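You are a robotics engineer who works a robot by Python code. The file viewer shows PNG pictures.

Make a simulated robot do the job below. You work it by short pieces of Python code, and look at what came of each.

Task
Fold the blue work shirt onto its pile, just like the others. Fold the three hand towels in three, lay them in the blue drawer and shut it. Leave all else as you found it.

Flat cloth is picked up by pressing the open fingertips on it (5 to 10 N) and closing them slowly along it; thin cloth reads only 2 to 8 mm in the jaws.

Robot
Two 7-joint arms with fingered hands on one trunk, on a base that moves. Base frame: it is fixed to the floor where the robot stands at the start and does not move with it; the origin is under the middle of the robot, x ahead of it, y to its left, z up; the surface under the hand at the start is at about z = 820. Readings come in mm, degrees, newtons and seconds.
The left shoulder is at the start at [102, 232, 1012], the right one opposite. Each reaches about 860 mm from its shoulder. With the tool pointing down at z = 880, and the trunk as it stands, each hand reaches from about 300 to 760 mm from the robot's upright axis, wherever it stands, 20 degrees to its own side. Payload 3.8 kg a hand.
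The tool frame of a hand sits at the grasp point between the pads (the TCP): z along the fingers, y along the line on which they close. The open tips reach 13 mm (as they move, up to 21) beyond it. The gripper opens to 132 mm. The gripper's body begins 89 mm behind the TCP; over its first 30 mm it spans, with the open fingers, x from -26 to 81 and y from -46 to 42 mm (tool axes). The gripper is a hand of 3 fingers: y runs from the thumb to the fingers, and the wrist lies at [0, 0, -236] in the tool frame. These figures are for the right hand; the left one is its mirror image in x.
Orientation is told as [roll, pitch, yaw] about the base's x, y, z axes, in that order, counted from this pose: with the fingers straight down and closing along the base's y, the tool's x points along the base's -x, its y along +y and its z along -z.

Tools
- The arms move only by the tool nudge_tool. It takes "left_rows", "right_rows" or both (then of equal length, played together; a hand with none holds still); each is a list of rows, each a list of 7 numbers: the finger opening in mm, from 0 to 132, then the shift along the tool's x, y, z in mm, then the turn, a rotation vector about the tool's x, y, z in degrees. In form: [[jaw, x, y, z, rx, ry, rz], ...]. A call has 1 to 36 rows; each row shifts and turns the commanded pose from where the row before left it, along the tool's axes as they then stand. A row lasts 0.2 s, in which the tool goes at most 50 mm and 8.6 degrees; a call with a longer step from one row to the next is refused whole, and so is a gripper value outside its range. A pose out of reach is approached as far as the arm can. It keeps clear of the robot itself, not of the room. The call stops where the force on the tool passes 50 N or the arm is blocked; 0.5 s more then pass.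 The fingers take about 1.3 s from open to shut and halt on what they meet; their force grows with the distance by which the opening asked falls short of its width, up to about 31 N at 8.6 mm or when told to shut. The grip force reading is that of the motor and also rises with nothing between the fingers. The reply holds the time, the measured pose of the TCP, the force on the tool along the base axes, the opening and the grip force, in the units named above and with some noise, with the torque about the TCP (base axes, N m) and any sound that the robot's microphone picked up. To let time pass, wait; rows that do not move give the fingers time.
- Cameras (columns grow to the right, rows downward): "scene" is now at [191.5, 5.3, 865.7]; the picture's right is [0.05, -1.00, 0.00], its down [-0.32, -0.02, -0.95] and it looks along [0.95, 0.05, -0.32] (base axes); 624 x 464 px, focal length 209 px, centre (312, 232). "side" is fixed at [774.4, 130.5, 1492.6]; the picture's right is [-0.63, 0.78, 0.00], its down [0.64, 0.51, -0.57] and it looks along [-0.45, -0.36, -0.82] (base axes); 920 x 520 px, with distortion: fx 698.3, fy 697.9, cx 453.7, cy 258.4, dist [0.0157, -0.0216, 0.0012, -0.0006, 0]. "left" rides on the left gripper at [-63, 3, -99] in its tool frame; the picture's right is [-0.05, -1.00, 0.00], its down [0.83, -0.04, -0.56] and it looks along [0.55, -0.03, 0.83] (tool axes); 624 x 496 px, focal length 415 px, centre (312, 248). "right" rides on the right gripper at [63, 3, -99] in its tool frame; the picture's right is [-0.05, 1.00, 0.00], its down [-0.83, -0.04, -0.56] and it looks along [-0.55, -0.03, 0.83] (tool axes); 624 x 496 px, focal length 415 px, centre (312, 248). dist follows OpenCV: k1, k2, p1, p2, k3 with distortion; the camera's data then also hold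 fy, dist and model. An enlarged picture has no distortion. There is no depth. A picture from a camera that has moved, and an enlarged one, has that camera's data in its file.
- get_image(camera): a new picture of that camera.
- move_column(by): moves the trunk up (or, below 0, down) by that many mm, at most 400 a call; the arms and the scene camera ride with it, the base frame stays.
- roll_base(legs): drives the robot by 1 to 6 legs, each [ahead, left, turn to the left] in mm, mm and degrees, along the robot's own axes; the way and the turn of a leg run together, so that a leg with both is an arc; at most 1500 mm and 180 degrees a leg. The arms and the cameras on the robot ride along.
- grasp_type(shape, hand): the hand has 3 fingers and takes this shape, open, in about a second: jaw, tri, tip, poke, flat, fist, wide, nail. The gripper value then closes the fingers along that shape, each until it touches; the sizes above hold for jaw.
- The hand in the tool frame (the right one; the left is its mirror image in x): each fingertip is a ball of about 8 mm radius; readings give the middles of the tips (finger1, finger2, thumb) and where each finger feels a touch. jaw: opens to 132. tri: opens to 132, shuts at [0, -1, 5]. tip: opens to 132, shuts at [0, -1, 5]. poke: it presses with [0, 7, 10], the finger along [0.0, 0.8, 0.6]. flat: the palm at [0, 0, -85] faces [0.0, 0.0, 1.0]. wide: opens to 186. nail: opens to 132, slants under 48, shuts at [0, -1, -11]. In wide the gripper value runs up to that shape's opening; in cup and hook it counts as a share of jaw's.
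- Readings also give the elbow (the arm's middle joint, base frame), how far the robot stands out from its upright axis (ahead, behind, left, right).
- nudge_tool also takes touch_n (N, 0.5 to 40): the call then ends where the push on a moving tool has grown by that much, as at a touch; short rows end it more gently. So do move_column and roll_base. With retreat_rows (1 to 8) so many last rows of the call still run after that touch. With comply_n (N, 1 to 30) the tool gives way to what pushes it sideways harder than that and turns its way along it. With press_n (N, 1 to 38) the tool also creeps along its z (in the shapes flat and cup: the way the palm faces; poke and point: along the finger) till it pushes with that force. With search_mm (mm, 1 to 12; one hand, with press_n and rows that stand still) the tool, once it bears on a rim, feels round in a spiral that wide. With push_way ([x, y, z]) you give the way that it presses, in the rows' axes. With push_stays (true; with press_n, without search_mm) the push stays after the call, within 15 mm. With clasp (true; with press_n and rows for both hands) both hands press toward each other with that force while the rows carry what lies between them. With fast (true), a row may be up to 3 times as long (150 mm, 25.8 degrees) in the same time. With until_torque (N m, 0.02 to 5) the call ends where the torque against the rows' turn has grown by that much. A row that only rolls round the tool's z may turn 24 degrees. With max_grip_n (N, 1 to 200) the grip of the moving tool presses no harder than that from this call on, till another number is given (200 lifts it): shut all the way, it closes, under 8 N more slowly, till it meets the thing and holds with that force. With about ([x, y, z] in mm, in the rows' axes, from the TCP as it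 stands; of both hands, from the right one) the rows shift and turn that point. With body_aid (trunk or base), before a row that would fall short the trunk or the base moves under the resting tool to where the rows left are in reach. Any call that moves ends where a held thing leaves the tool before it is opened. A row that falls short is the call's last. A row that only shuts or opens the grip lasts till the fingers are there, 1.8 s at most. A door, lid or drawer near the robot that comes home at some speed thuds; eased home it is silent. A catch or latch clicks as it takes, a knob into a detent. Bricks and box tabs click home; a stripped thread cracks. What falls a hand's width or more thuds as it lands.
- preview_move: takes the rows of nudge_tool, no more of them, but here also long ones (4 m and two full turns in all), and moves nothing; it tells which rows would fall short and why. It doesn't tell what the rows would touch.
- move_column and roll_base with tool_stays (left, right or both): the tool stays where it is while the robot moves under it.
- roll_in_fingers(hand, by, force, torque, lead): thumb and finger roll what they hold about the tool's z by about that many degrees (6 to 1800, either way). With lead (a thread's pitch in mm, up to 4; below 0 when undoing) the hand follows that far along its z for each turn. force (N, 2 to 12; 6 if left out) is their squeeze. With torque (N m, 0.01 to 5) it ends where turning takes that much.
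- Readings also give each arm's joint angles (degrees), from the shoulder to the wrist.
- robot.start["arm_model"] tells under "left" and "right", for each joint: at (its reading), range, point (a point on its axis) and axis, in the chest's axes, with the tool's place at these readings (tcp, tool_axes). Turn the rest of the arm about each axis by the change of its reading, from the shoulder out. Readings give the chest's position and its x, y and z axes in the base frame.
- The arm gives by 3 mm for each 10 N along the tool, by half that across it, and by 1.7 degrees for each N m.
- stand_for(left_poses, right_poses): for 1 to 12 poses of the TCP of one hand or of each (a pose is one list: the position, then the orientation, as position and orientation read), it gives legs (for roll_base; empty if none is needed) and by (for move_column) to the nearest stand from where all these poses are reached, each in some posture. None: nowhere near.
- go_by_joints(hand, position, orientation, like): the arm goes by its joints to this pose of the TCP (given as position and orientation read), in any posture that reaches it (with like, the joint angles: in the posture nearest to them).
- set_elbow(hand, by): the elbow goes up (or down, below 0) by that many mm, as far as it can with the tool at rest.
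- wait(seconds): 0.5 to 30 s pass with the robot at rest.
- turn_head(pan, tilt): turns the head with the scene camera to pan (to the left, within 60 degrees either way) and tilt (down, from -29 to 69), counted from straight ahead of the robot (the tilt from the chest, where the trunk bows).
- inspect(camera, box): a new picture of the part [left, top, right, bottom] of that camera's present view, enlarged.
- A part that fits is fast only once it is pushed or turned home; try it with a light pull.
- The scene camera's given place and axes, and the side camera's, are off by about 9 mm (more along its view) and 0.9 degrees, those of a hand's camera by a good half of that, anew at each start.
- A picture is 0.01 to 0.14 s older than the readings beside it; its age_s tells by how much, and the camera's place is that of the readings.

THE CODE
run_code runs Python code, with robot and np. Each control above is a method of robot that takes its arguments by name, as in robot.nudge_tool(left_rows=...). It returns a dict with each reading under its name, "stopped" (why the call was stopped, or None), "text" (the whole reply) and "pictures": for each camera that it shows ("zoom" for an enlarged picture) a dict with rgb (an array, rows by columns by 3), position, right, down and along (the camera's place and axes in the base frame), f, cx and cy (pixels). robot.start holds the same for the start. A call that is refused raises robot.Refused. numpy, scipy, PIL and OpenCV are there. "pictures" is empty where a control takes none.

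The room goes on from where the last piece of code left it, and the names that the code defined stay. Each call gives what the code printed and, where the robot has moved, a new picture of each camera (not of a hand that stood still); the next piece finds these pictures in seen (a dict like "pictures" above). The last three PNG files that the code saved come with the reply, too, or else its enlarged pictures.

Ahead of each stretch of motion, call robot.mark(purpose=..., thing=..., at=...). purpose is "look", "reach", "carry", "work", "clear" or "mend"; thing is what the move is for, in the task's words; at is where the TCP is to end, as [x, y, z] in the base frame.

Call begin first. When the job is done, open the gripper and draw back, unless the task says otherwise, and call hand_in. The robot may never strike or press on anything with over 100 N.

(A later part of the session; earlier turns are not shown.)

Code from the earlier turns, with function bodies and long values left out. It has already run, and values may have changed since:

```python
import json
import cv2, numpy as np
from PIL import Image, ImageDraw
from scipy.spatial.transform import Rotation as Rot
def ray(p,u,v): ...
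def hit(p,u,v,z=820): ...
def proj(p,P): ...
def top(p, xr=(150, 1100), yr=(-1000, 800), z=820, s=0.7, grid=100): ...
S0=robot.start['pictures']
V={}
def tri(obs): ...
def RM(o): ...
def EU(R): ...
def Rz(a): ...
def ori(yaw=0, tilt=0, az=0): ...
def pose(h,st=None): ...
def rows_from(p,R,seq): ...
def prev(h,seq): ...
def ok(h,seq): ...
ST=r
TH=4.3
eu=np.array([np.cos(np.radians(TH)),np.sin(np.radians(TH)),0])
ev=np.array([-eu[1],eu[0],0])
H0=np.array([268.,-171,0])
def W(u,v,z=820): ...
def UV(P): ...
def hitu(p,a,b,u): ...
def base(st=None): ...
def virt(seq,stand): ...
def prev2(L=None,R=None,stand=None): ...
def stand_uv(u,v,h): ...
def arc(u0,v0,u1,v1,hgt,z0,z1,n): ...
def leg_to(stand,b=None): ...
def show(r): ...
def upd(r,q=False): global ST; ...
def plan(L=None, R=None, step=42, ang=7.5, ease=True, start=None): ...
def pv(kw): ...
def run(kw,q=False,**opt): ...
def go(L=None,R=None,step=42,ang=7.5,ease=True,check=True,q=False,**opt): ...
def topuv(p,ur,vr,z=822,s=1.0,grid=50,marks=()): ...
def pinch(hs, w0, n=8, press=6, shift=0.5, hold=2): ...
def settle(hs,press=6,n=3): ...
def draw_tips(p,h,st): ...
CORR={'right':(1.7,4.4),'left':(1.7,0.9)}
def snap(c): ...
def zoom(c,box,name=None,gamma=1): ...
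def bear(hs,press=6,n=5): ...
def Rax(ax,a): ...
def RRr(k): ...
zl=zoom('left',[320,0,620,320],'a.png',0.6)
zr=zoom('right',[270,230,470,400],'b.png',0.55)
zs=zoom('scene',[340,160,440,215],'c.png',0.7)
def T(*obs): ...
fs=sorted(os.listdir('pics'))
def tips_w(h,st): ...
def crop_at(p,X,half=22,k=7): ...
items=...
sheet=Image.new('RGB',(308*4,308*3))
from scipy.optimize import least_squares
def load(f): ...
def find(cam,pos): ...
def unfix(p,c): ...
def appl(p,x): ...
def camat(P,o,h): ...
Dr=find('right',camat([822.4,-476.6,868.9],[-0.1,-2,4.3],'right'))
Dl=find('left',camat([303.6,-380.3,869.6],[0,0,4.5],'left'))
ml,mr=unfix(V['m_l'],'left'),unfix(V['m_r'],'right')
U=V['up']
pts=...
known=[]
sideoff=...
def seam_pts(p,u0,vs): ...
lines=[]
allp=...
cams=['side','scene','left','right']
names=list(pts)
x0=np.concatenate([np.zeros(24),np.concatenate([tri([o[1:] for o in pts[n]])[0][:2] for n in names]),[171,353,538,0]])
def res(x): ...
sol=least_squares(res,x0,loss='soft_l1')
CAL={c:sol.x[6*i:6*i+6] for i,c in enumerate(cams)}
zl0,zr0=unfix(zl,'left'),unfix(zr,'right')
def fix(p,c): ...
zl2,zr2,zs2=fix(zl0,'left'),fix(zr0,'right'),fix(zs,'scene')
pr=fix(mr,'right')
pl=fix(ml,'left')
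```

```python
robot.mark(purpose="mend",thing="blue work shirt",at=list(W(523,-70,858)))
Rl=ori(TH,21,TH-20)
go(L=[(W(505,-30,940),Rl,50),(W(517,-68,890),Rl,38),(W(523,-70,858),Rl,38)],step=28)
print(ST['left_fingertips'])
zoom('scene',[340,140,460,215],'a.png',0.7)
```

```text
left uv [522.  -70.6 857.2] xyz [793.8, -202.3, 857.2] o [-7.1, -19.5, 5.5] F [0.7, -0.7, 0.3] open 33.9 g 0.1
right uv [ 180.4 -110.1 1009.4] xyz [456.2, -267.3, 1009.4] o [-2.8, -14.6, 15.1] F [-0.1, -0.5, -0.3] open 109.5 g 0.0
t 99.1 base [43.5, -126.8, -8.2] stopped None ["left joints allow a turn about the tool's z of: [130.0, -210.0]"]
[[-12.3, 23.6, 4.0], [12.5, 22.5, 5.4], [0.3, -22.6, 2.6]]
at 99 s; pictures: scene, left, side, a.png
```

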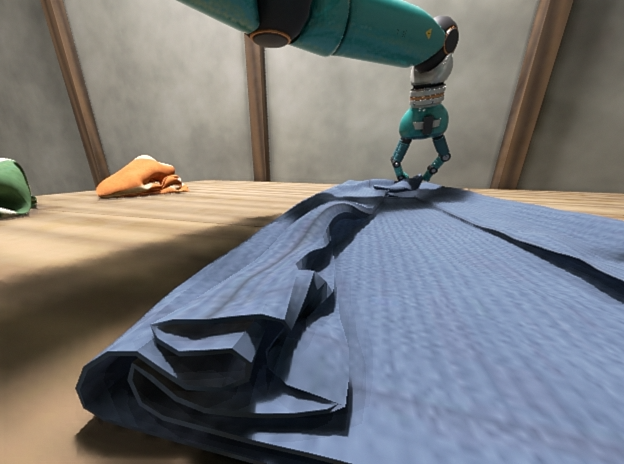

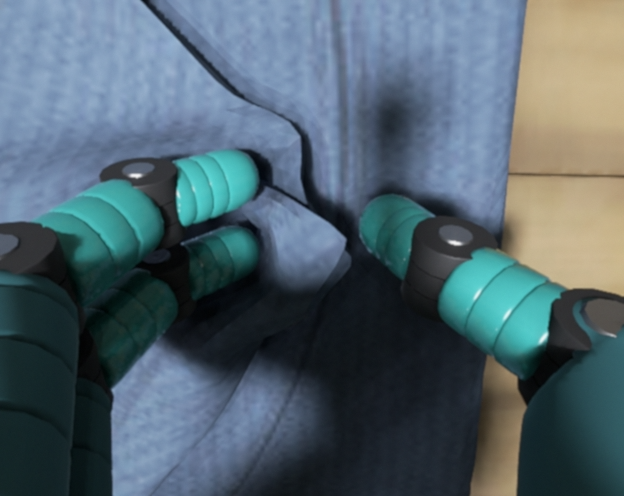

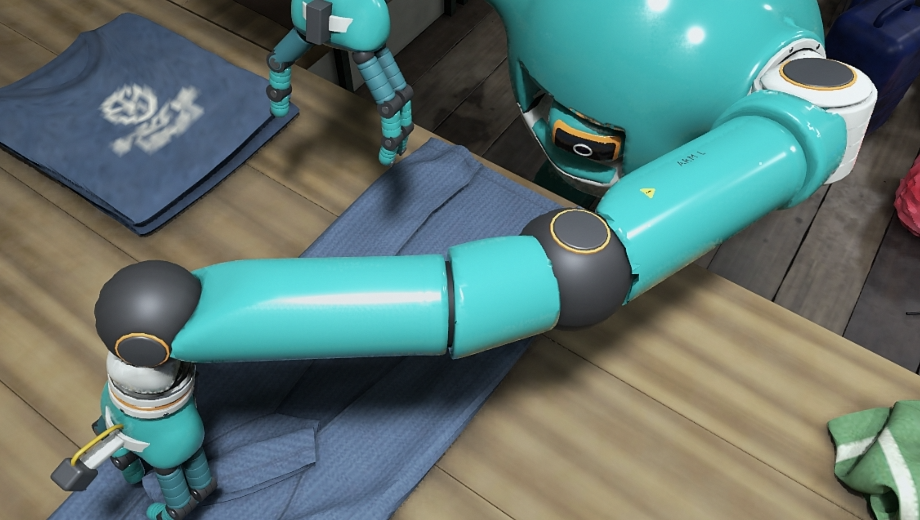

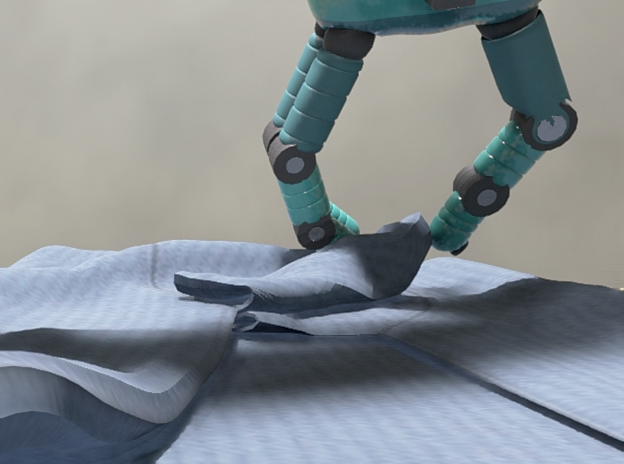

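```python
robot.mark(purpose="mend",thing="blue work shirt",at=list(W(517,-68,849)))
p,R=pose('left')
rows=rows_from(p,R,[(W(519,-70,852),R,38),(W(517,-70,849),R,34),(W(517,-69,849),R,26),(W(517,-68,849),R,18),(W(517,-68,849),R,9),(W(517,-68,849),R,0),(W(517,-68,849),R,0),(W(517,-68,849),R,0)])
r=run({'left_rows':rows}); print(r['left_fingertips'])
zoom('scene',[340,140,460,215],'a.png',0.7)
```

```text
left uv [517.2 -67.8 851.1] xyz [788.8, -199.8, 851.1] o [-7.2, -19.6, 5.6] F [-0.7, -0.4, 0.4] open 0.0 g 5.9
right uv [ 180.5 -110.  1009.3] xyz [456.2, -267.2, 1009.3] o [-2.8, -14.6, 15.1] F [0.0, -0.2, -0.1] open 109.5 g 0.1
t 101.4 base [43.5, -126.8, -8.2] stopped None ["left joints allow a turn about the tool's z of: [130.0, -210.0]"]
[[-11.5, 5.6, 5.9], [11.5, 8.0, 6.9], [-0.1, -6.8, 5.5]]
at 101 s; pictures: scene, left, side, a.png
```

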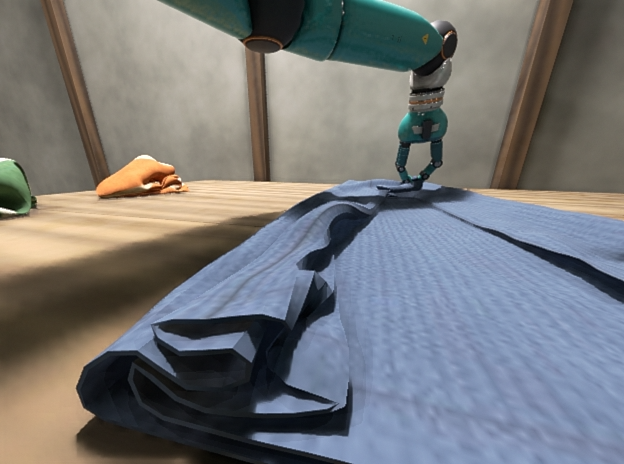

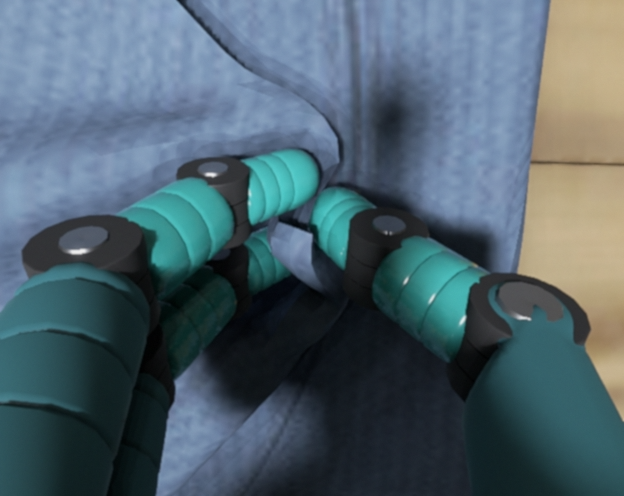

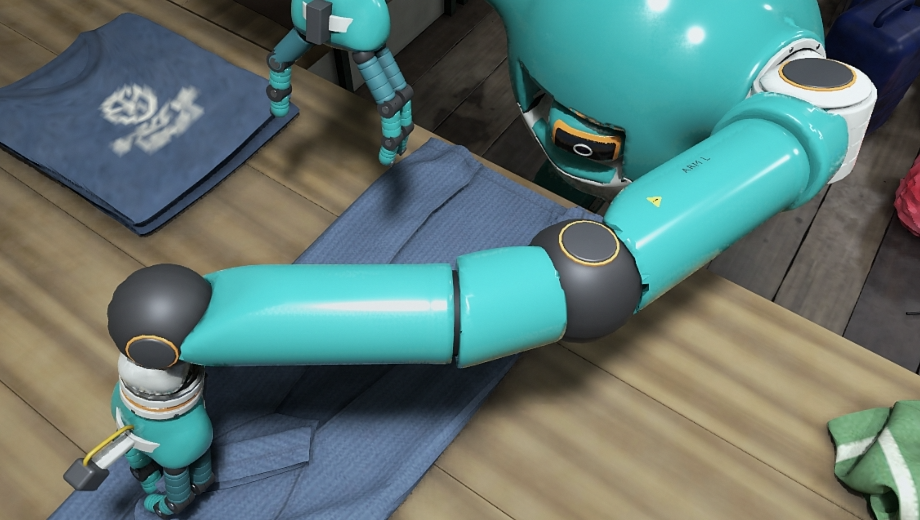

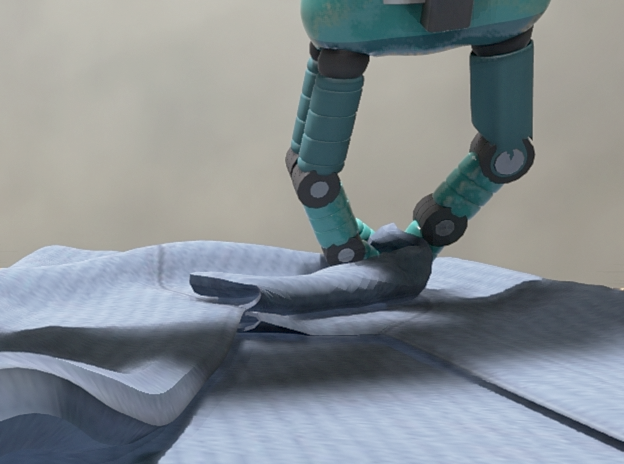

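```python
robot.mark(purpose="mend",thing="blue work shirt",at=list(W(535,160,1035)))
go(L=[(W(519,-58,875),ori(TH,22,TH-20),0),(W(525,10,955),ori(TH,27,TH-20),0),(W(532,100,1025),ori(TH,32,TH-15),0),(W(535,165,1038),ori(TH,32,TH-10),0)],step=26)
print(ST['left_fingertips'])
zoom('scene',[230,70,460,215],'a.png',0.7)
```

```text
left uv [ 536.   164.5 1036.3] xyz [790.2, 33.2, 1036.3] o [-6.3, -31.5, 5.9] F [-0.4, -0.3, -0.6] open 0.0 g 31.0
right uv [ 180.5 -110.  1009.3] xyz [456.2, -267.2, 1009.3] o [-2.7, -14.7, 14.8] F [1.1, -1.1, 0.1] open 109.5 g 0.1
t 104.2 base [43.5, -126.8, -8.2] stopped None ["left joints allow a turn about the tool's z of: [120.0, -210.0]"]
[[-11.6, 4.3, 5.5], [11.9, 6.7, 5.2], [-0.5, -5.6, 3.9]]
at 104 s; pictures: scene, left, side, a.png
```

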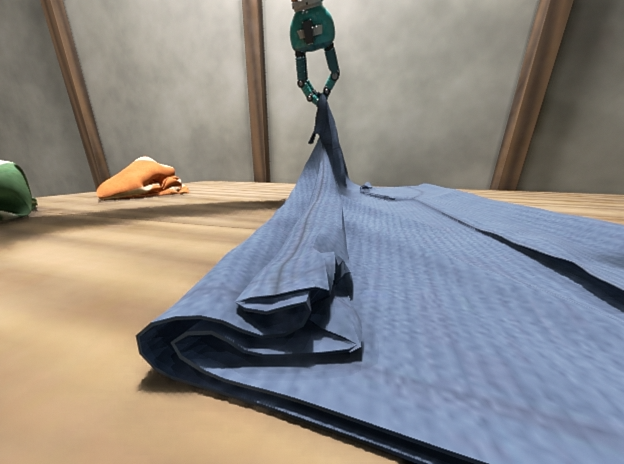

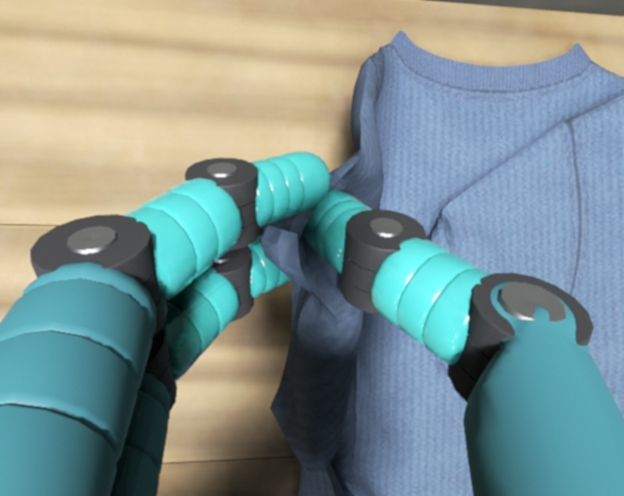

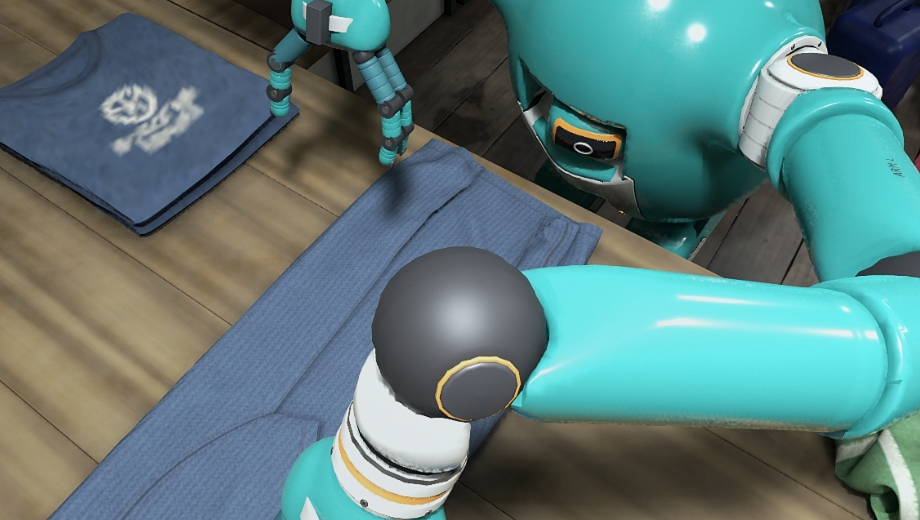

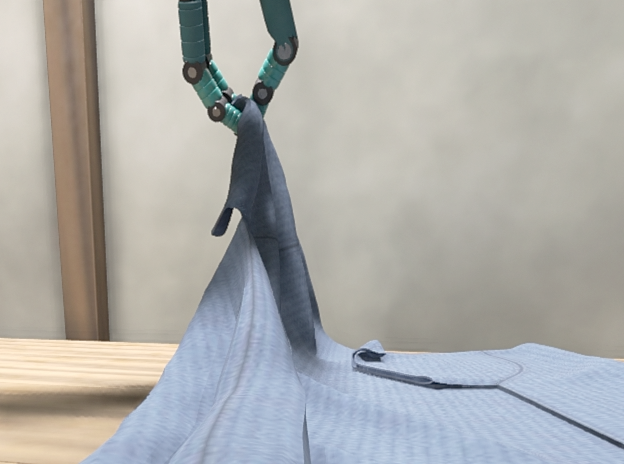

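```python
robot.mark(purpose="mend",thing="blue work shirt",at=list(W(535,245,955)))
go(L=[(W(533,215,1000),ori(TH,28,TH-5),0),(W(532,262,945),ori(TH,22,TH),0)],step=24)
topuv(snap('left'),(300,760),(-100,400),z=826,s=1.4).save('a.png')
zoom('scene',[230,70,460,215],'b.png',0.7)
```

```text
left uv [530.6 263.2 944.3] xyz [777.4, 131.2, 944.3] o [0.1, -21.8, 4.1] F [0.7, 0.1, 0.2] open 0.0 g 30.9
right uv [ 180.5 -110.2 1009.3] xyz [456.3, -267.4, 1009.3] o [-2.7, -14.7, 14.8] F [-0.6, -0.1, -1.3] open 109.5 g 0.2
t 105.8 base [43.5, -126.8, -8.2] stopped None ["left joints allow a turn about the tool's z of: [120.0, -220.0]"]
at 106 s; pictures: scene, left, side, a.png, b.png
```

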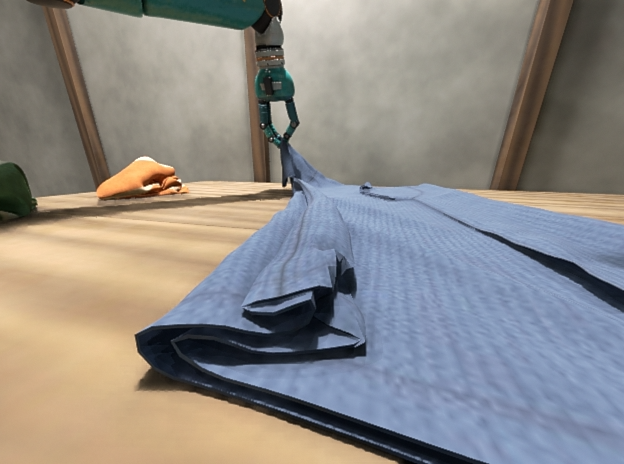

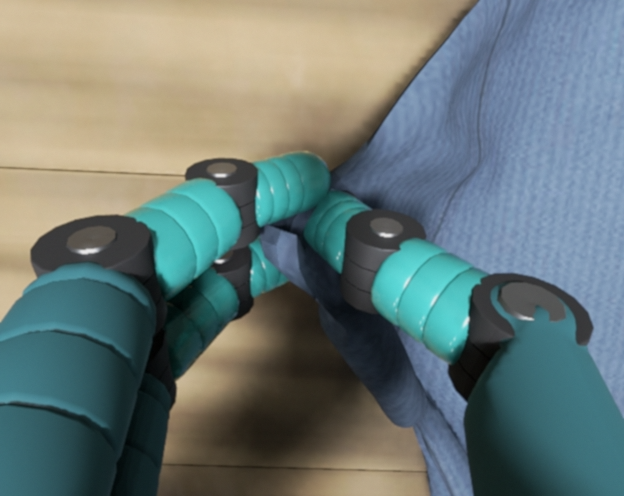

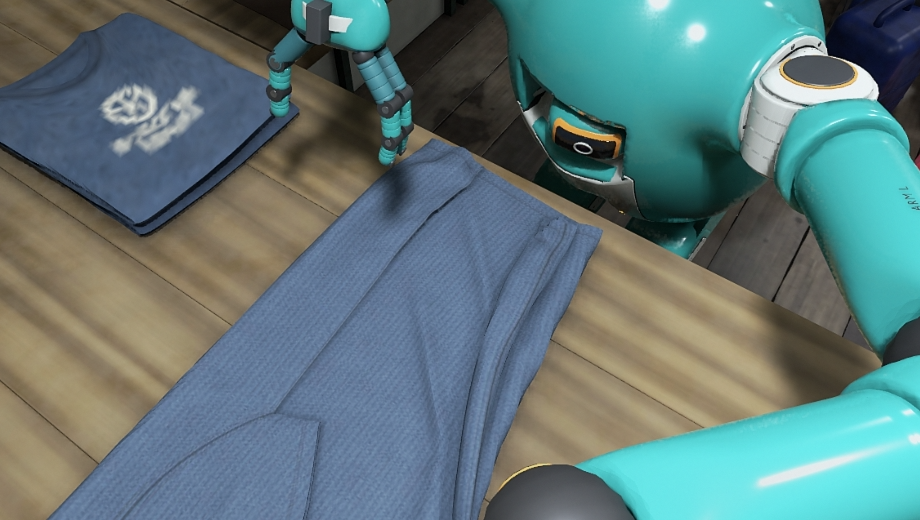

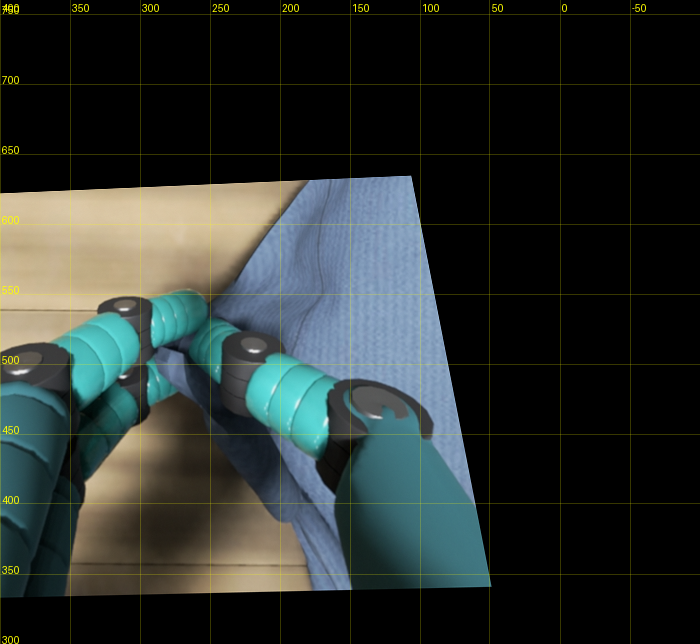

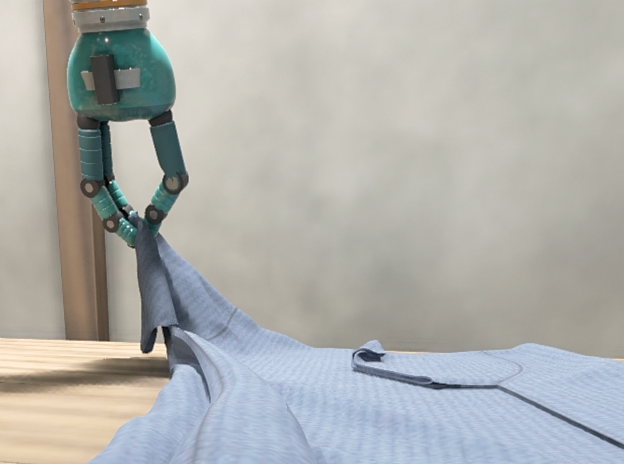

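```python
robot.mark(purpose="work",thing="blue work shirt",at=list(W(541,-52,853)))
go(L=[(W(533,195,972),ori(TH+12,24,TH-5),0),(W(537,110,976),ori(TH+30,27,TH-15),0),(W(540,25,942),ori(TH+42,28,TH-20),0),(W(541,-30,888),ori(TH+45,26,TH-22),0),(W(541,-50,856),ori(TH+45,25,TH-22),0)],step=24)
pr=snap('right'); topuv(pr,(200,760),(-250,300),z=830,s=1.4).save('a.png')
zoom('scene',[300,130,460,225],'b.png',0.7)
```

```text
left uv [543.6 -51.8 857.3] xyz [814.0, -181.9, 857.3] o [-23.8, -9.6, 51.6] F [-0.2, -0.5, 1.1] open 0.0 g 31.0
right uv [ 180.5 -110.  1009.3] xyz [456.2, -267.2, 1009.3] o [-2.9, -14.8, 14.9] F [0.2, 0.0, -0.5] open 109.5 g 0.0
t 109.6 base [43.5, -126.8, -8.2] stopped None ["left joints allow a turn about the tool's z of: [180.0, -160.0]"]
at 110 s; pictures: scene, left, side, a.png, b.png
```

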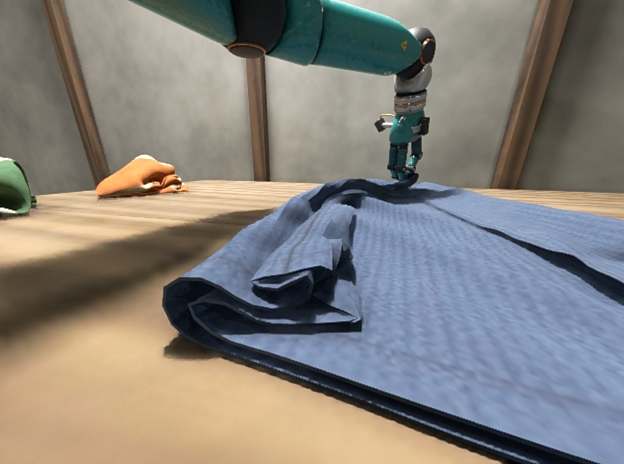

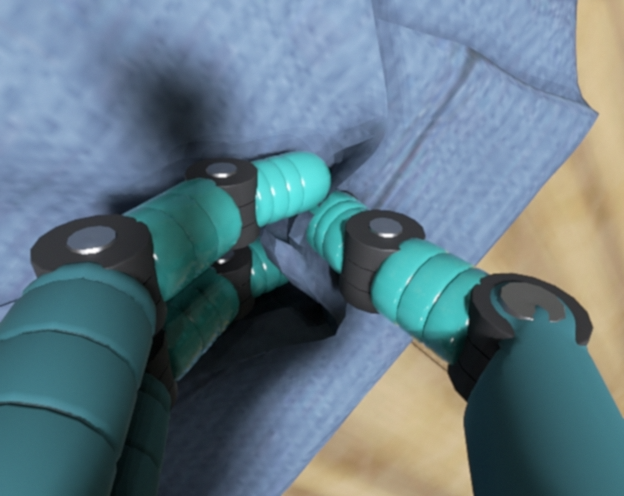

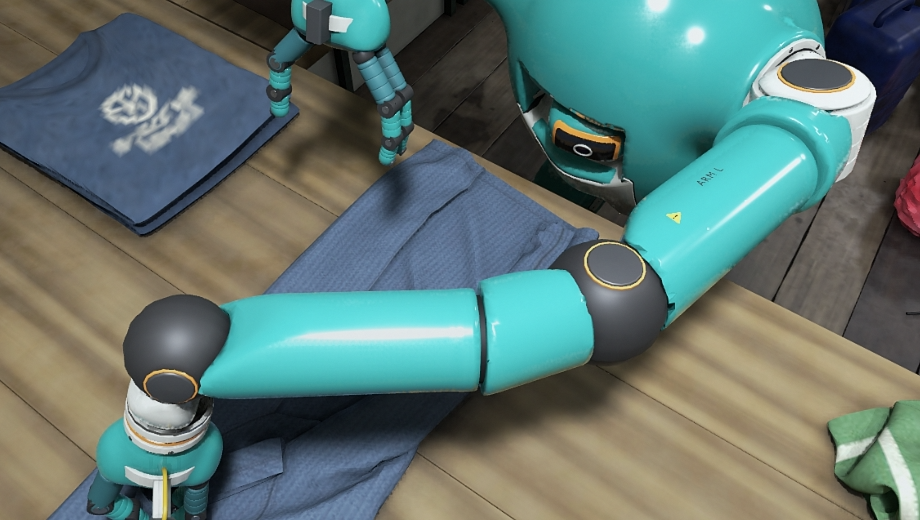

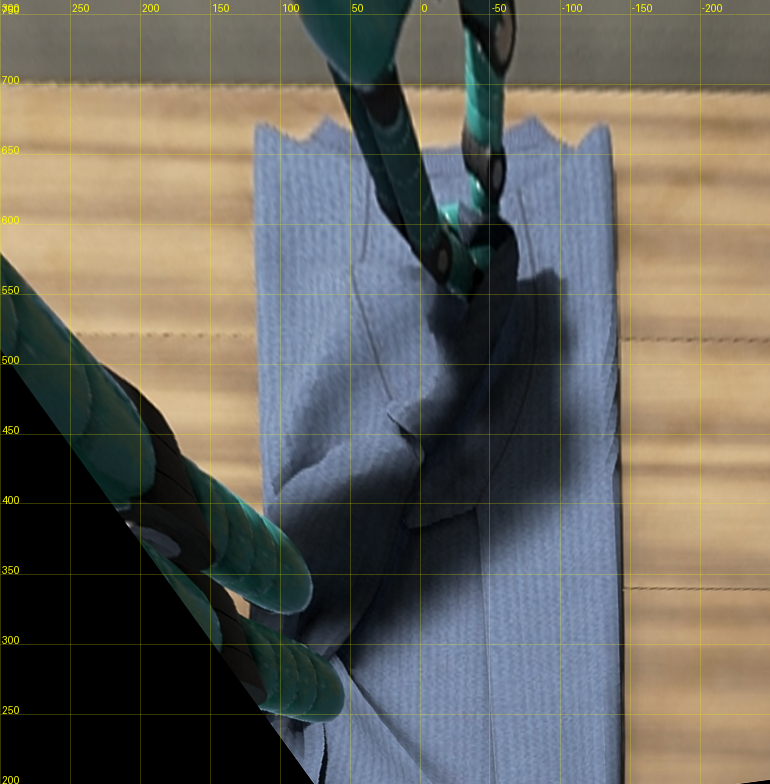

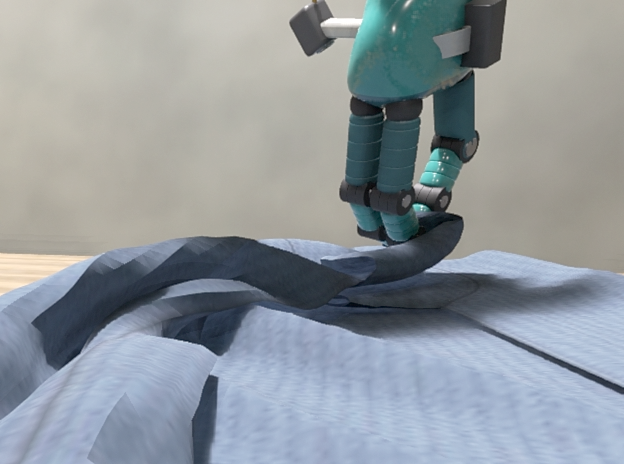

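```python
robot.mark(purpose="mend",thing="blue work shirt",at=list(W(40,95,905)))
go(L=[(W(535,-45,868),ori(TH+30,23,TH-22),0),(W(522,-38,872),ori(TH+15,20,TH-22),0),(W(514,-36,866),ori(TH+5,18,TH-22),0)],
   R=[(W(120,-40,975),ori(TH,0,TH),80),(W(60,60,930),Rax(ev,6)@ori(TH),60),(W(40,92,900),Rax(ev,8)@ori(TH),50)],step=35)
pr=snap('right'); topuv(pr,(-30,260),(-50,250),z=835,s=2.5,grid=20).save('a.png')
zs=zoom('scene',[140,190,400,390],'b.png',0.6)
zr=zoom('right',[150,0,480,260],'c.png',0.6)
```

```text
left uv [513.9 -36.3 865.6] xyz [783.2, -168.7, 865.6] o [-8.2, -15.6, 10.1] F [1.2, 0.4, 0.5] open 0.0 g 31.0
right uv [ 40.1  90.6 899.1] xyz [301.2, -77.6, 899.1] o [-0.2, 7.8, 4.1] F [0.2, -0.4, 0.2] open 45.3 g 0.0
t 111.9 base [43.5, -126.8, -8.2] stopped None ["left joints allow a turn about the tool's z of: [140.0, -200.0]", "right joints allow a turn about the tool's z of: [170.0, -190.0]"]
at 112 s; pictures: scene, right, left, side, a.png, b.png, c.png
```

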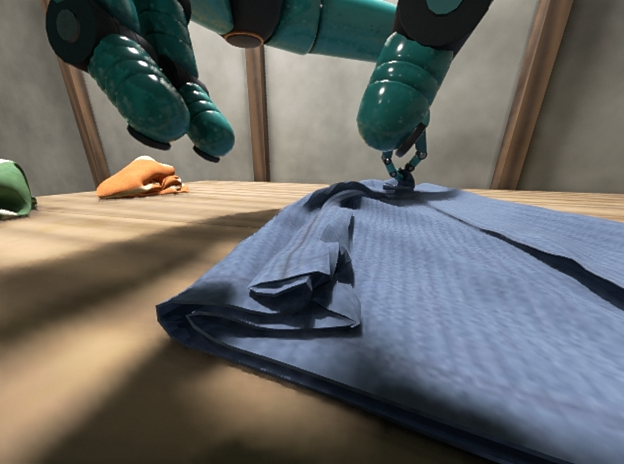

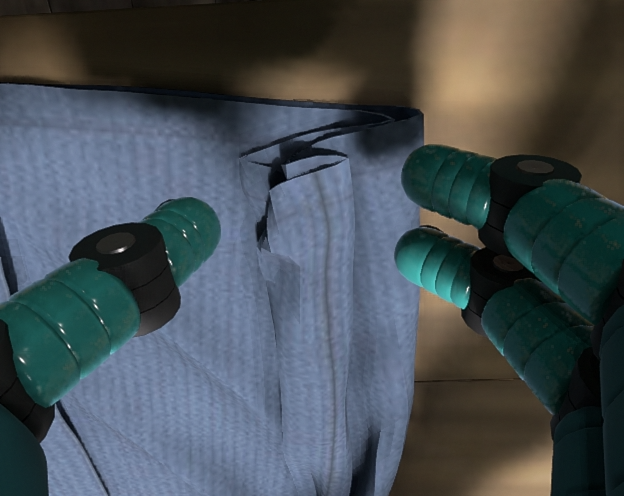

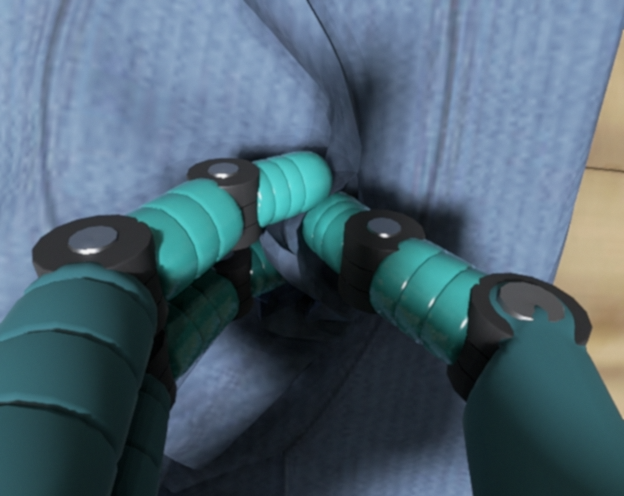

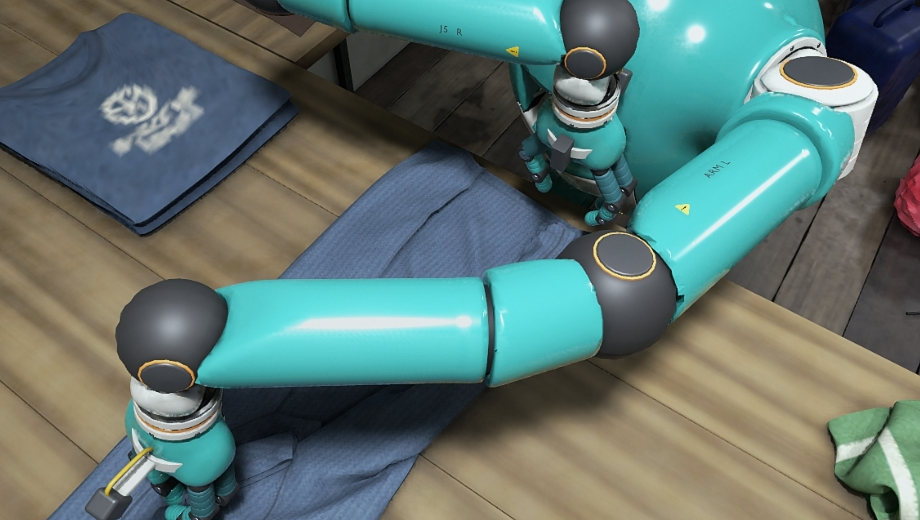

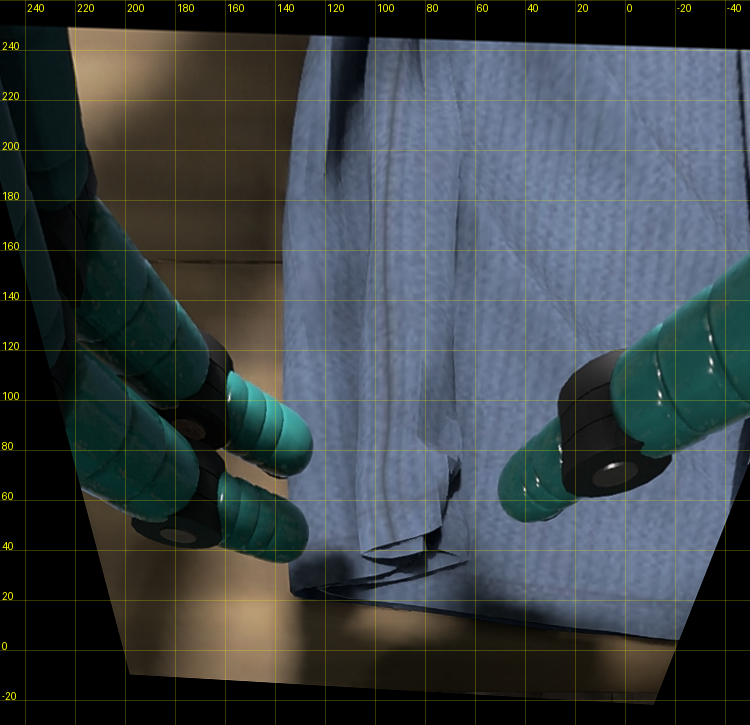

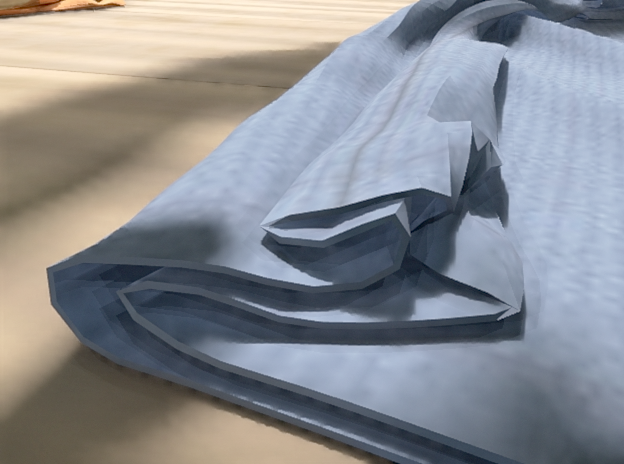

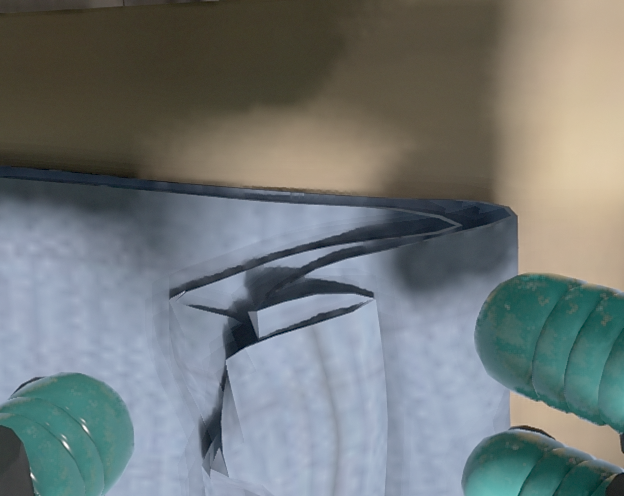

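```python
robot.mark(purpose="mend",thing="blue work shirt",at=list(W(36,90,837)))
Rr=Rax(ev,3)@ori(TH,0,TH+90)
go(R=[(W(58,90,865),Rr,46),(W(62,90,843),Rr,46)],step=22,q=True)
r=bear(['right'],7); print(r['right_fingertips'],r['right_ft_torque'])
p,R=pose('right')
rows=rows_from(p,R,[(p-eu*26*k/7+ev*2*k/7,R,46) for k in range(1,8)])
run({'right_rows':rows},press_n=7)
topuv(snap('side'),(-60,620),(-300,400),z=828,s=1.3).save('a.png')
```

```text
left uv [514.1 -36.2 865.6] xyz [783.4, -168.5, 865.6] o [-8.3, -15.6, 10.2] F [0.3, 0.4, -0.3] open 0.0 g 31.2
right uv [ 63.3  91.3 836. ] xyz [324.3, -75.2, 836.0] o [0.4, 3.1, 4.2] F [0.1, -0.5, 5.8] open 45.7 g 0.1
t 114.3 base [43.5, -126.8, -8.2] stopped None ["right joints allow a turn about the tool's z of: [170.0, -190.0]"]
[[10.9, 31.2, 4.6], [-12.5, 29.9, 4.7], [0.5, -31.9, 4.5]] [0.15, -0.06, -0.02]
left uv [514.2 -36.3 865.5] xyz [783.5, -168.6, 865.5] o [-8.3, -15.6, 10.2] F [0.0, 0.4, 0.7] open 0.0 g 31.3
right uv [ 38.6  94.1 837.2] xyz [299.4, -74.3, 837.2] o [0.5, 2.7, 4.0] F [2.9, 1.1, 6.1] open 45.6 g 0.0
t 116.1 base [43.5, -126.8, -8.2] stopped None ["right joints allow a turn about the tool's z of: [170.0, -200.0]"]
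at 116 s; pictures: scene, right, side, a.png
```

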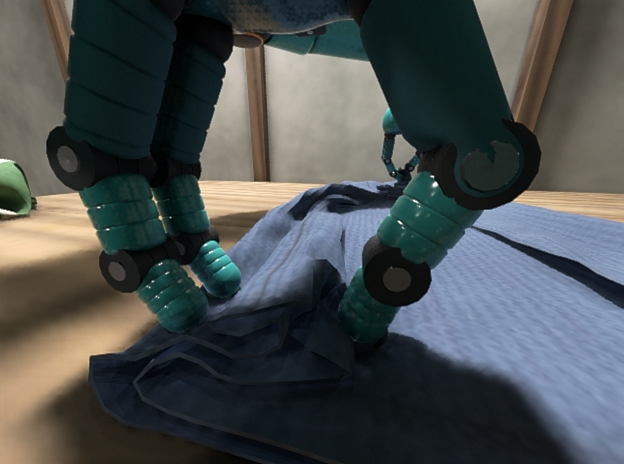

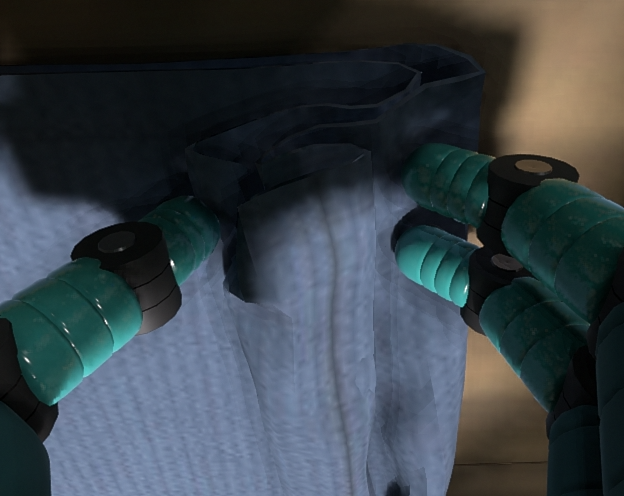

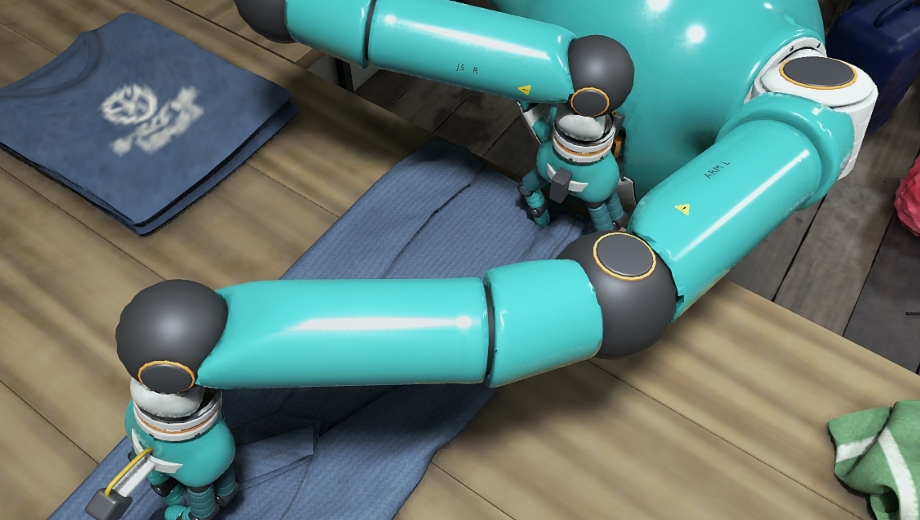

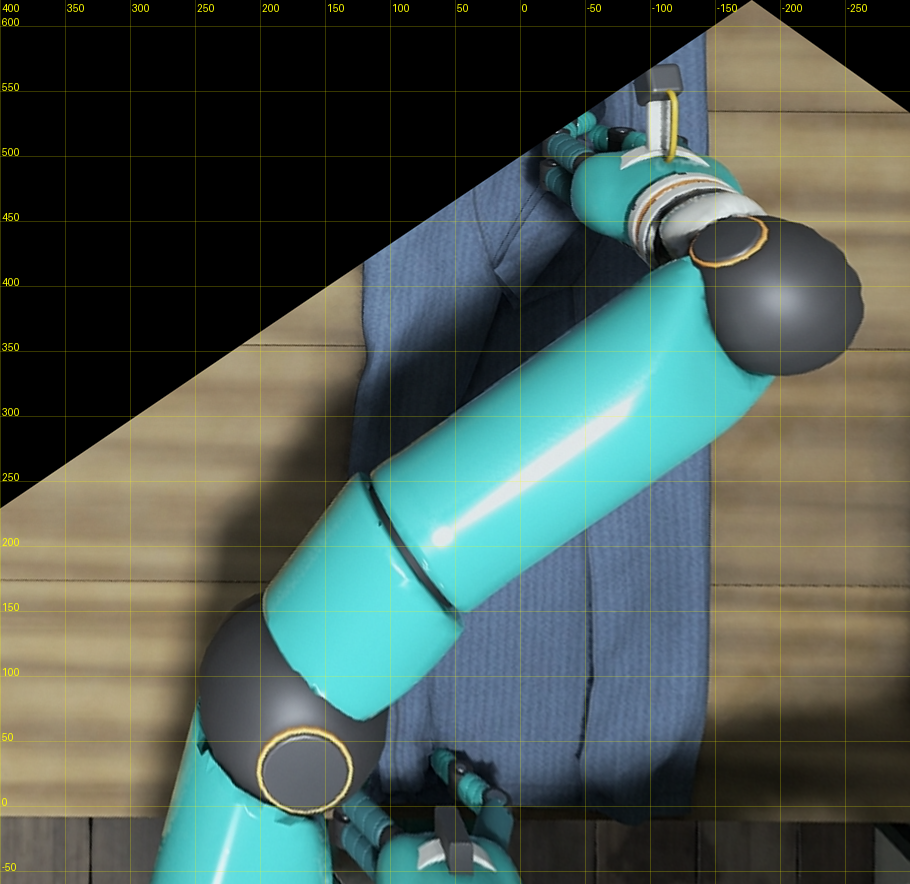

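```python
robot.mark(purpose="clear",thing="blue work shirt",at=list(W(400,200,980)))
RL=pose('left')[1]; RR=pose('right')[1]
go(L=[(W(514,-38,860),RL,12),(W(514,-46,860),RL,48),(W(512,-46,890),RL,60),(W(480,60,960),ori(TH,15,TH-10),90),(W(420,200,990),ori(TH,10,TH),110)],
   R=[(W(39,94,846),RR,46),(W(40,93,860),RR,52),(W(50,80,890),RR,60),(W(120,-40,970),ori(TH+10,6,TH),90),(W(170,-120,1010),ori(TH+10,14,TH),110)],step=26)
topuv(snap('right'),(200,760),(-250,300),z=828,s=1.4).save('a.png')
topuv(snap('side'),(-60,620),(-300,400),z=828,s=1.3).save('b.png')
zoom('scene',[200,140,480,300],'c.png',0.8)
```

```text
left uv [417.  199.5 991.5] xyz [668.9, 59.2, 991.5] o [0.1, -10.3, 4.3] F [0.6, 0.2, -0.2] open 108.4 g 0.0
right uv [ 171.8 -119.7 1006.4] xyz [448.3, -277.5, 1006.4] o [-2.7, -13.1, 15.2] F [0.2, -0.7, -0.1] open 109.8 g 0.0
t 119.8 base [43.5, -126.8, -8.2] stopped None ["left joints allow a turn about the tool's z of: [130.0, -210.0]", "right joints allow a turn about the tool's z of: [200.0, -150.0]"]
at 120 s; pictures: scene, right, left, side, a.png, b.png, c.png
```

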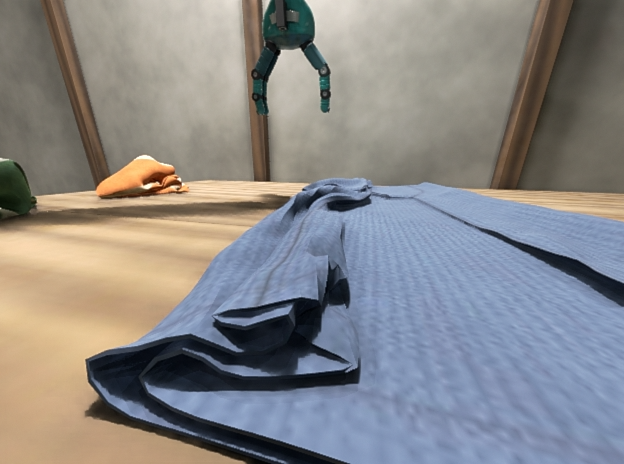

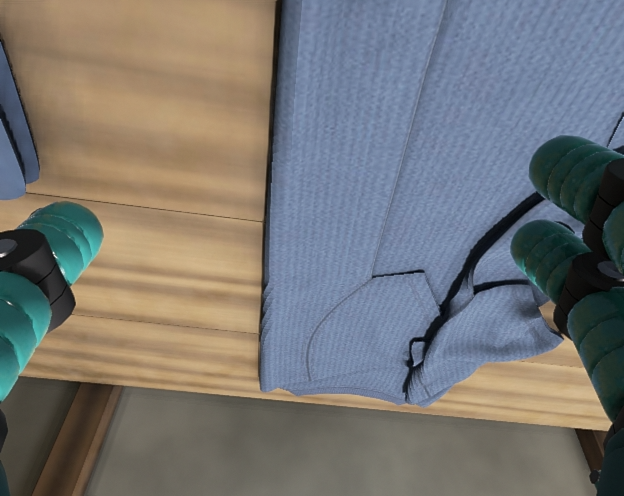

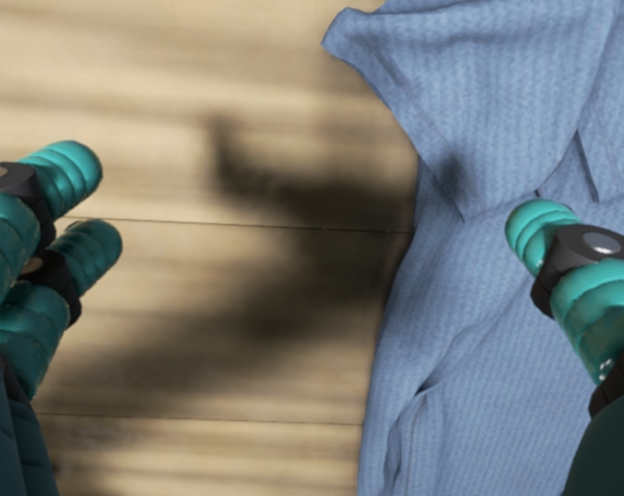

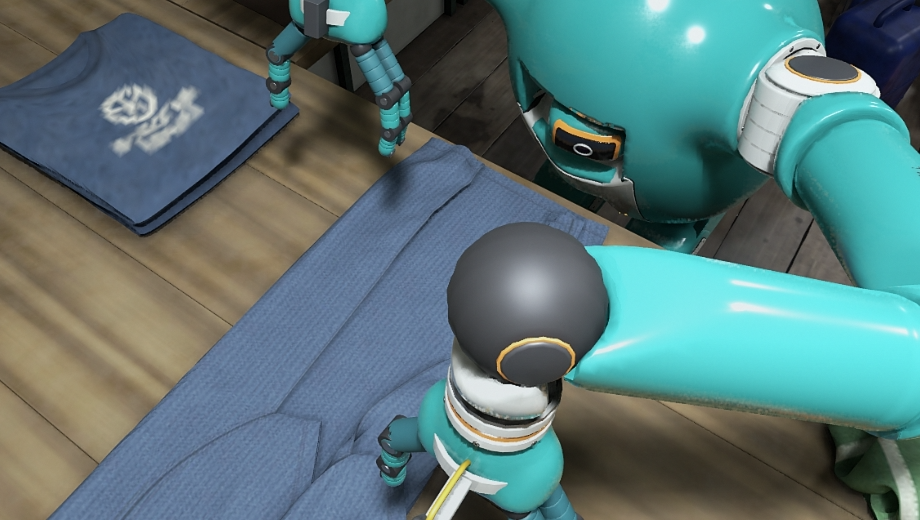

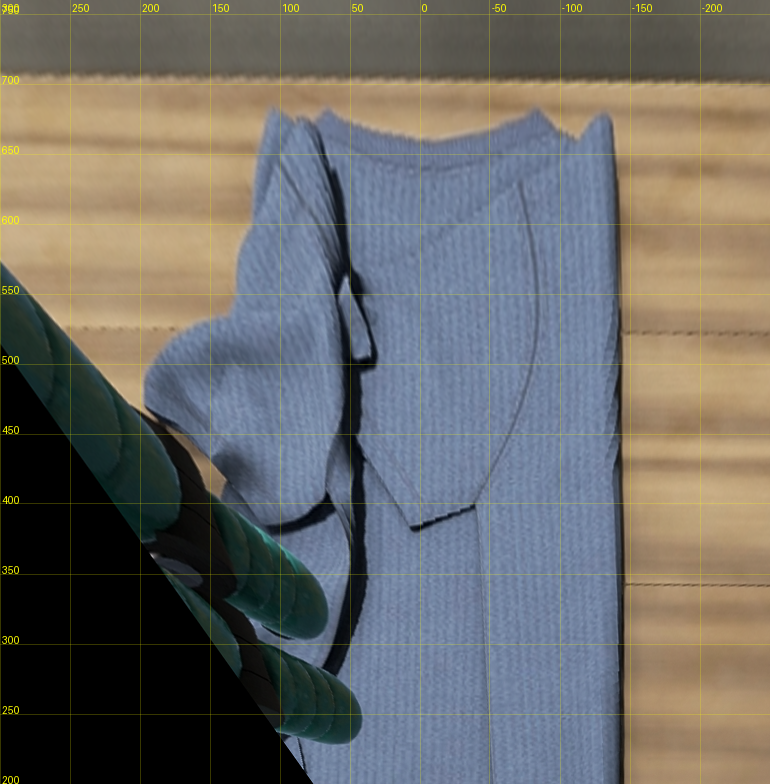

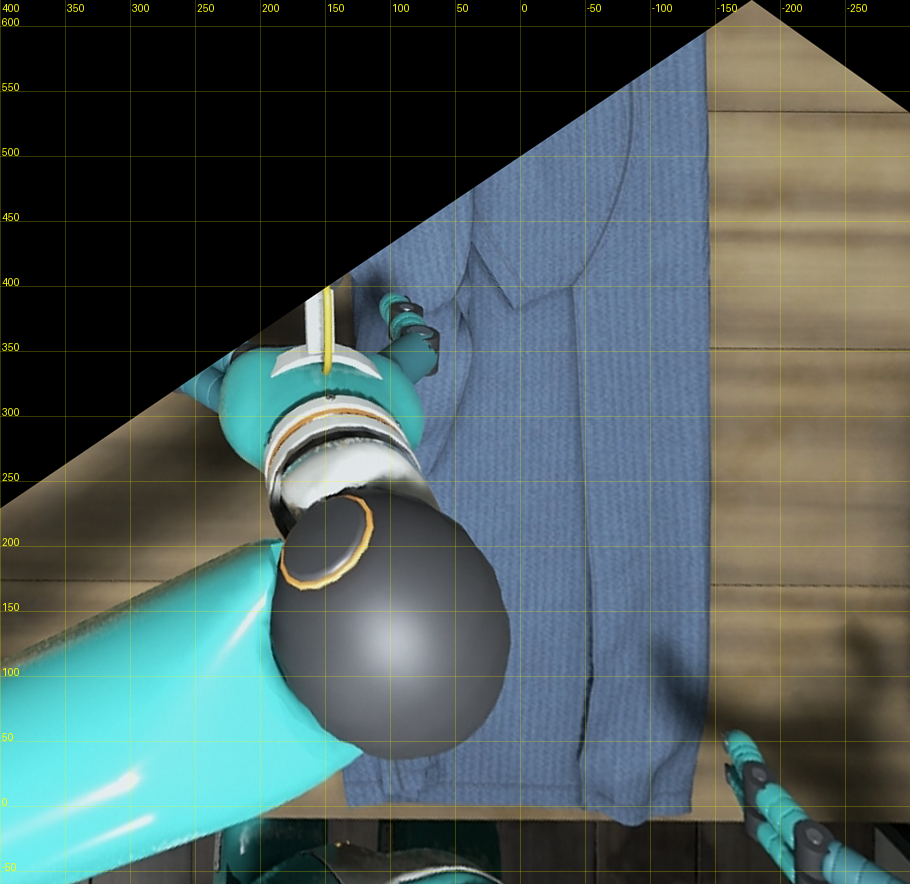

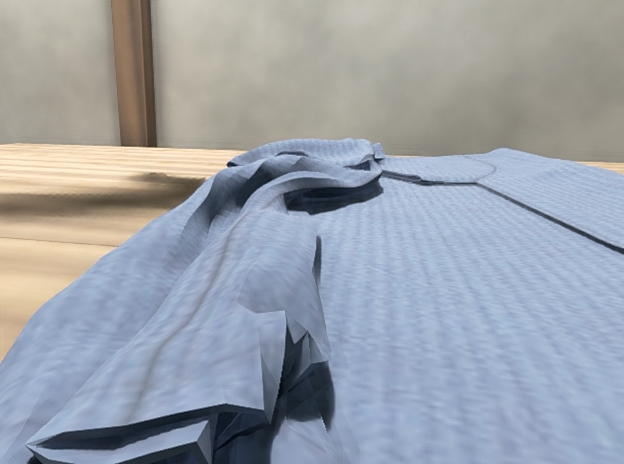

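```python
pl=snap('left'); pr=snap('right'); ps=snap('scene')
zl=zoom('left',[290,0,624,260],'a.png',0.7); zr=zoom('right',[400,240,600,410],'b.png',0.6); zs=zoom('scene',[285,165,385,225],'c.png',0.7)
print('tip',T((pl,322,42),(pr,563,340)))
print('low',T((pl,464,221),(pr,529,281)))
print('armpit',T((pl,538,193),(pr,474,286)))
```

```text
tip (array([470.3, 195.4, 829.4]), array([0.5, 0.5]))
low (array([368. ,  97.1, 839.7]), array([1.5, 1.5]))
armpit (array([387.8,  53.2, 837.3]), array([2.9, 2.9]))
at 120 s; pictures: a.png, b.png, c.png
```

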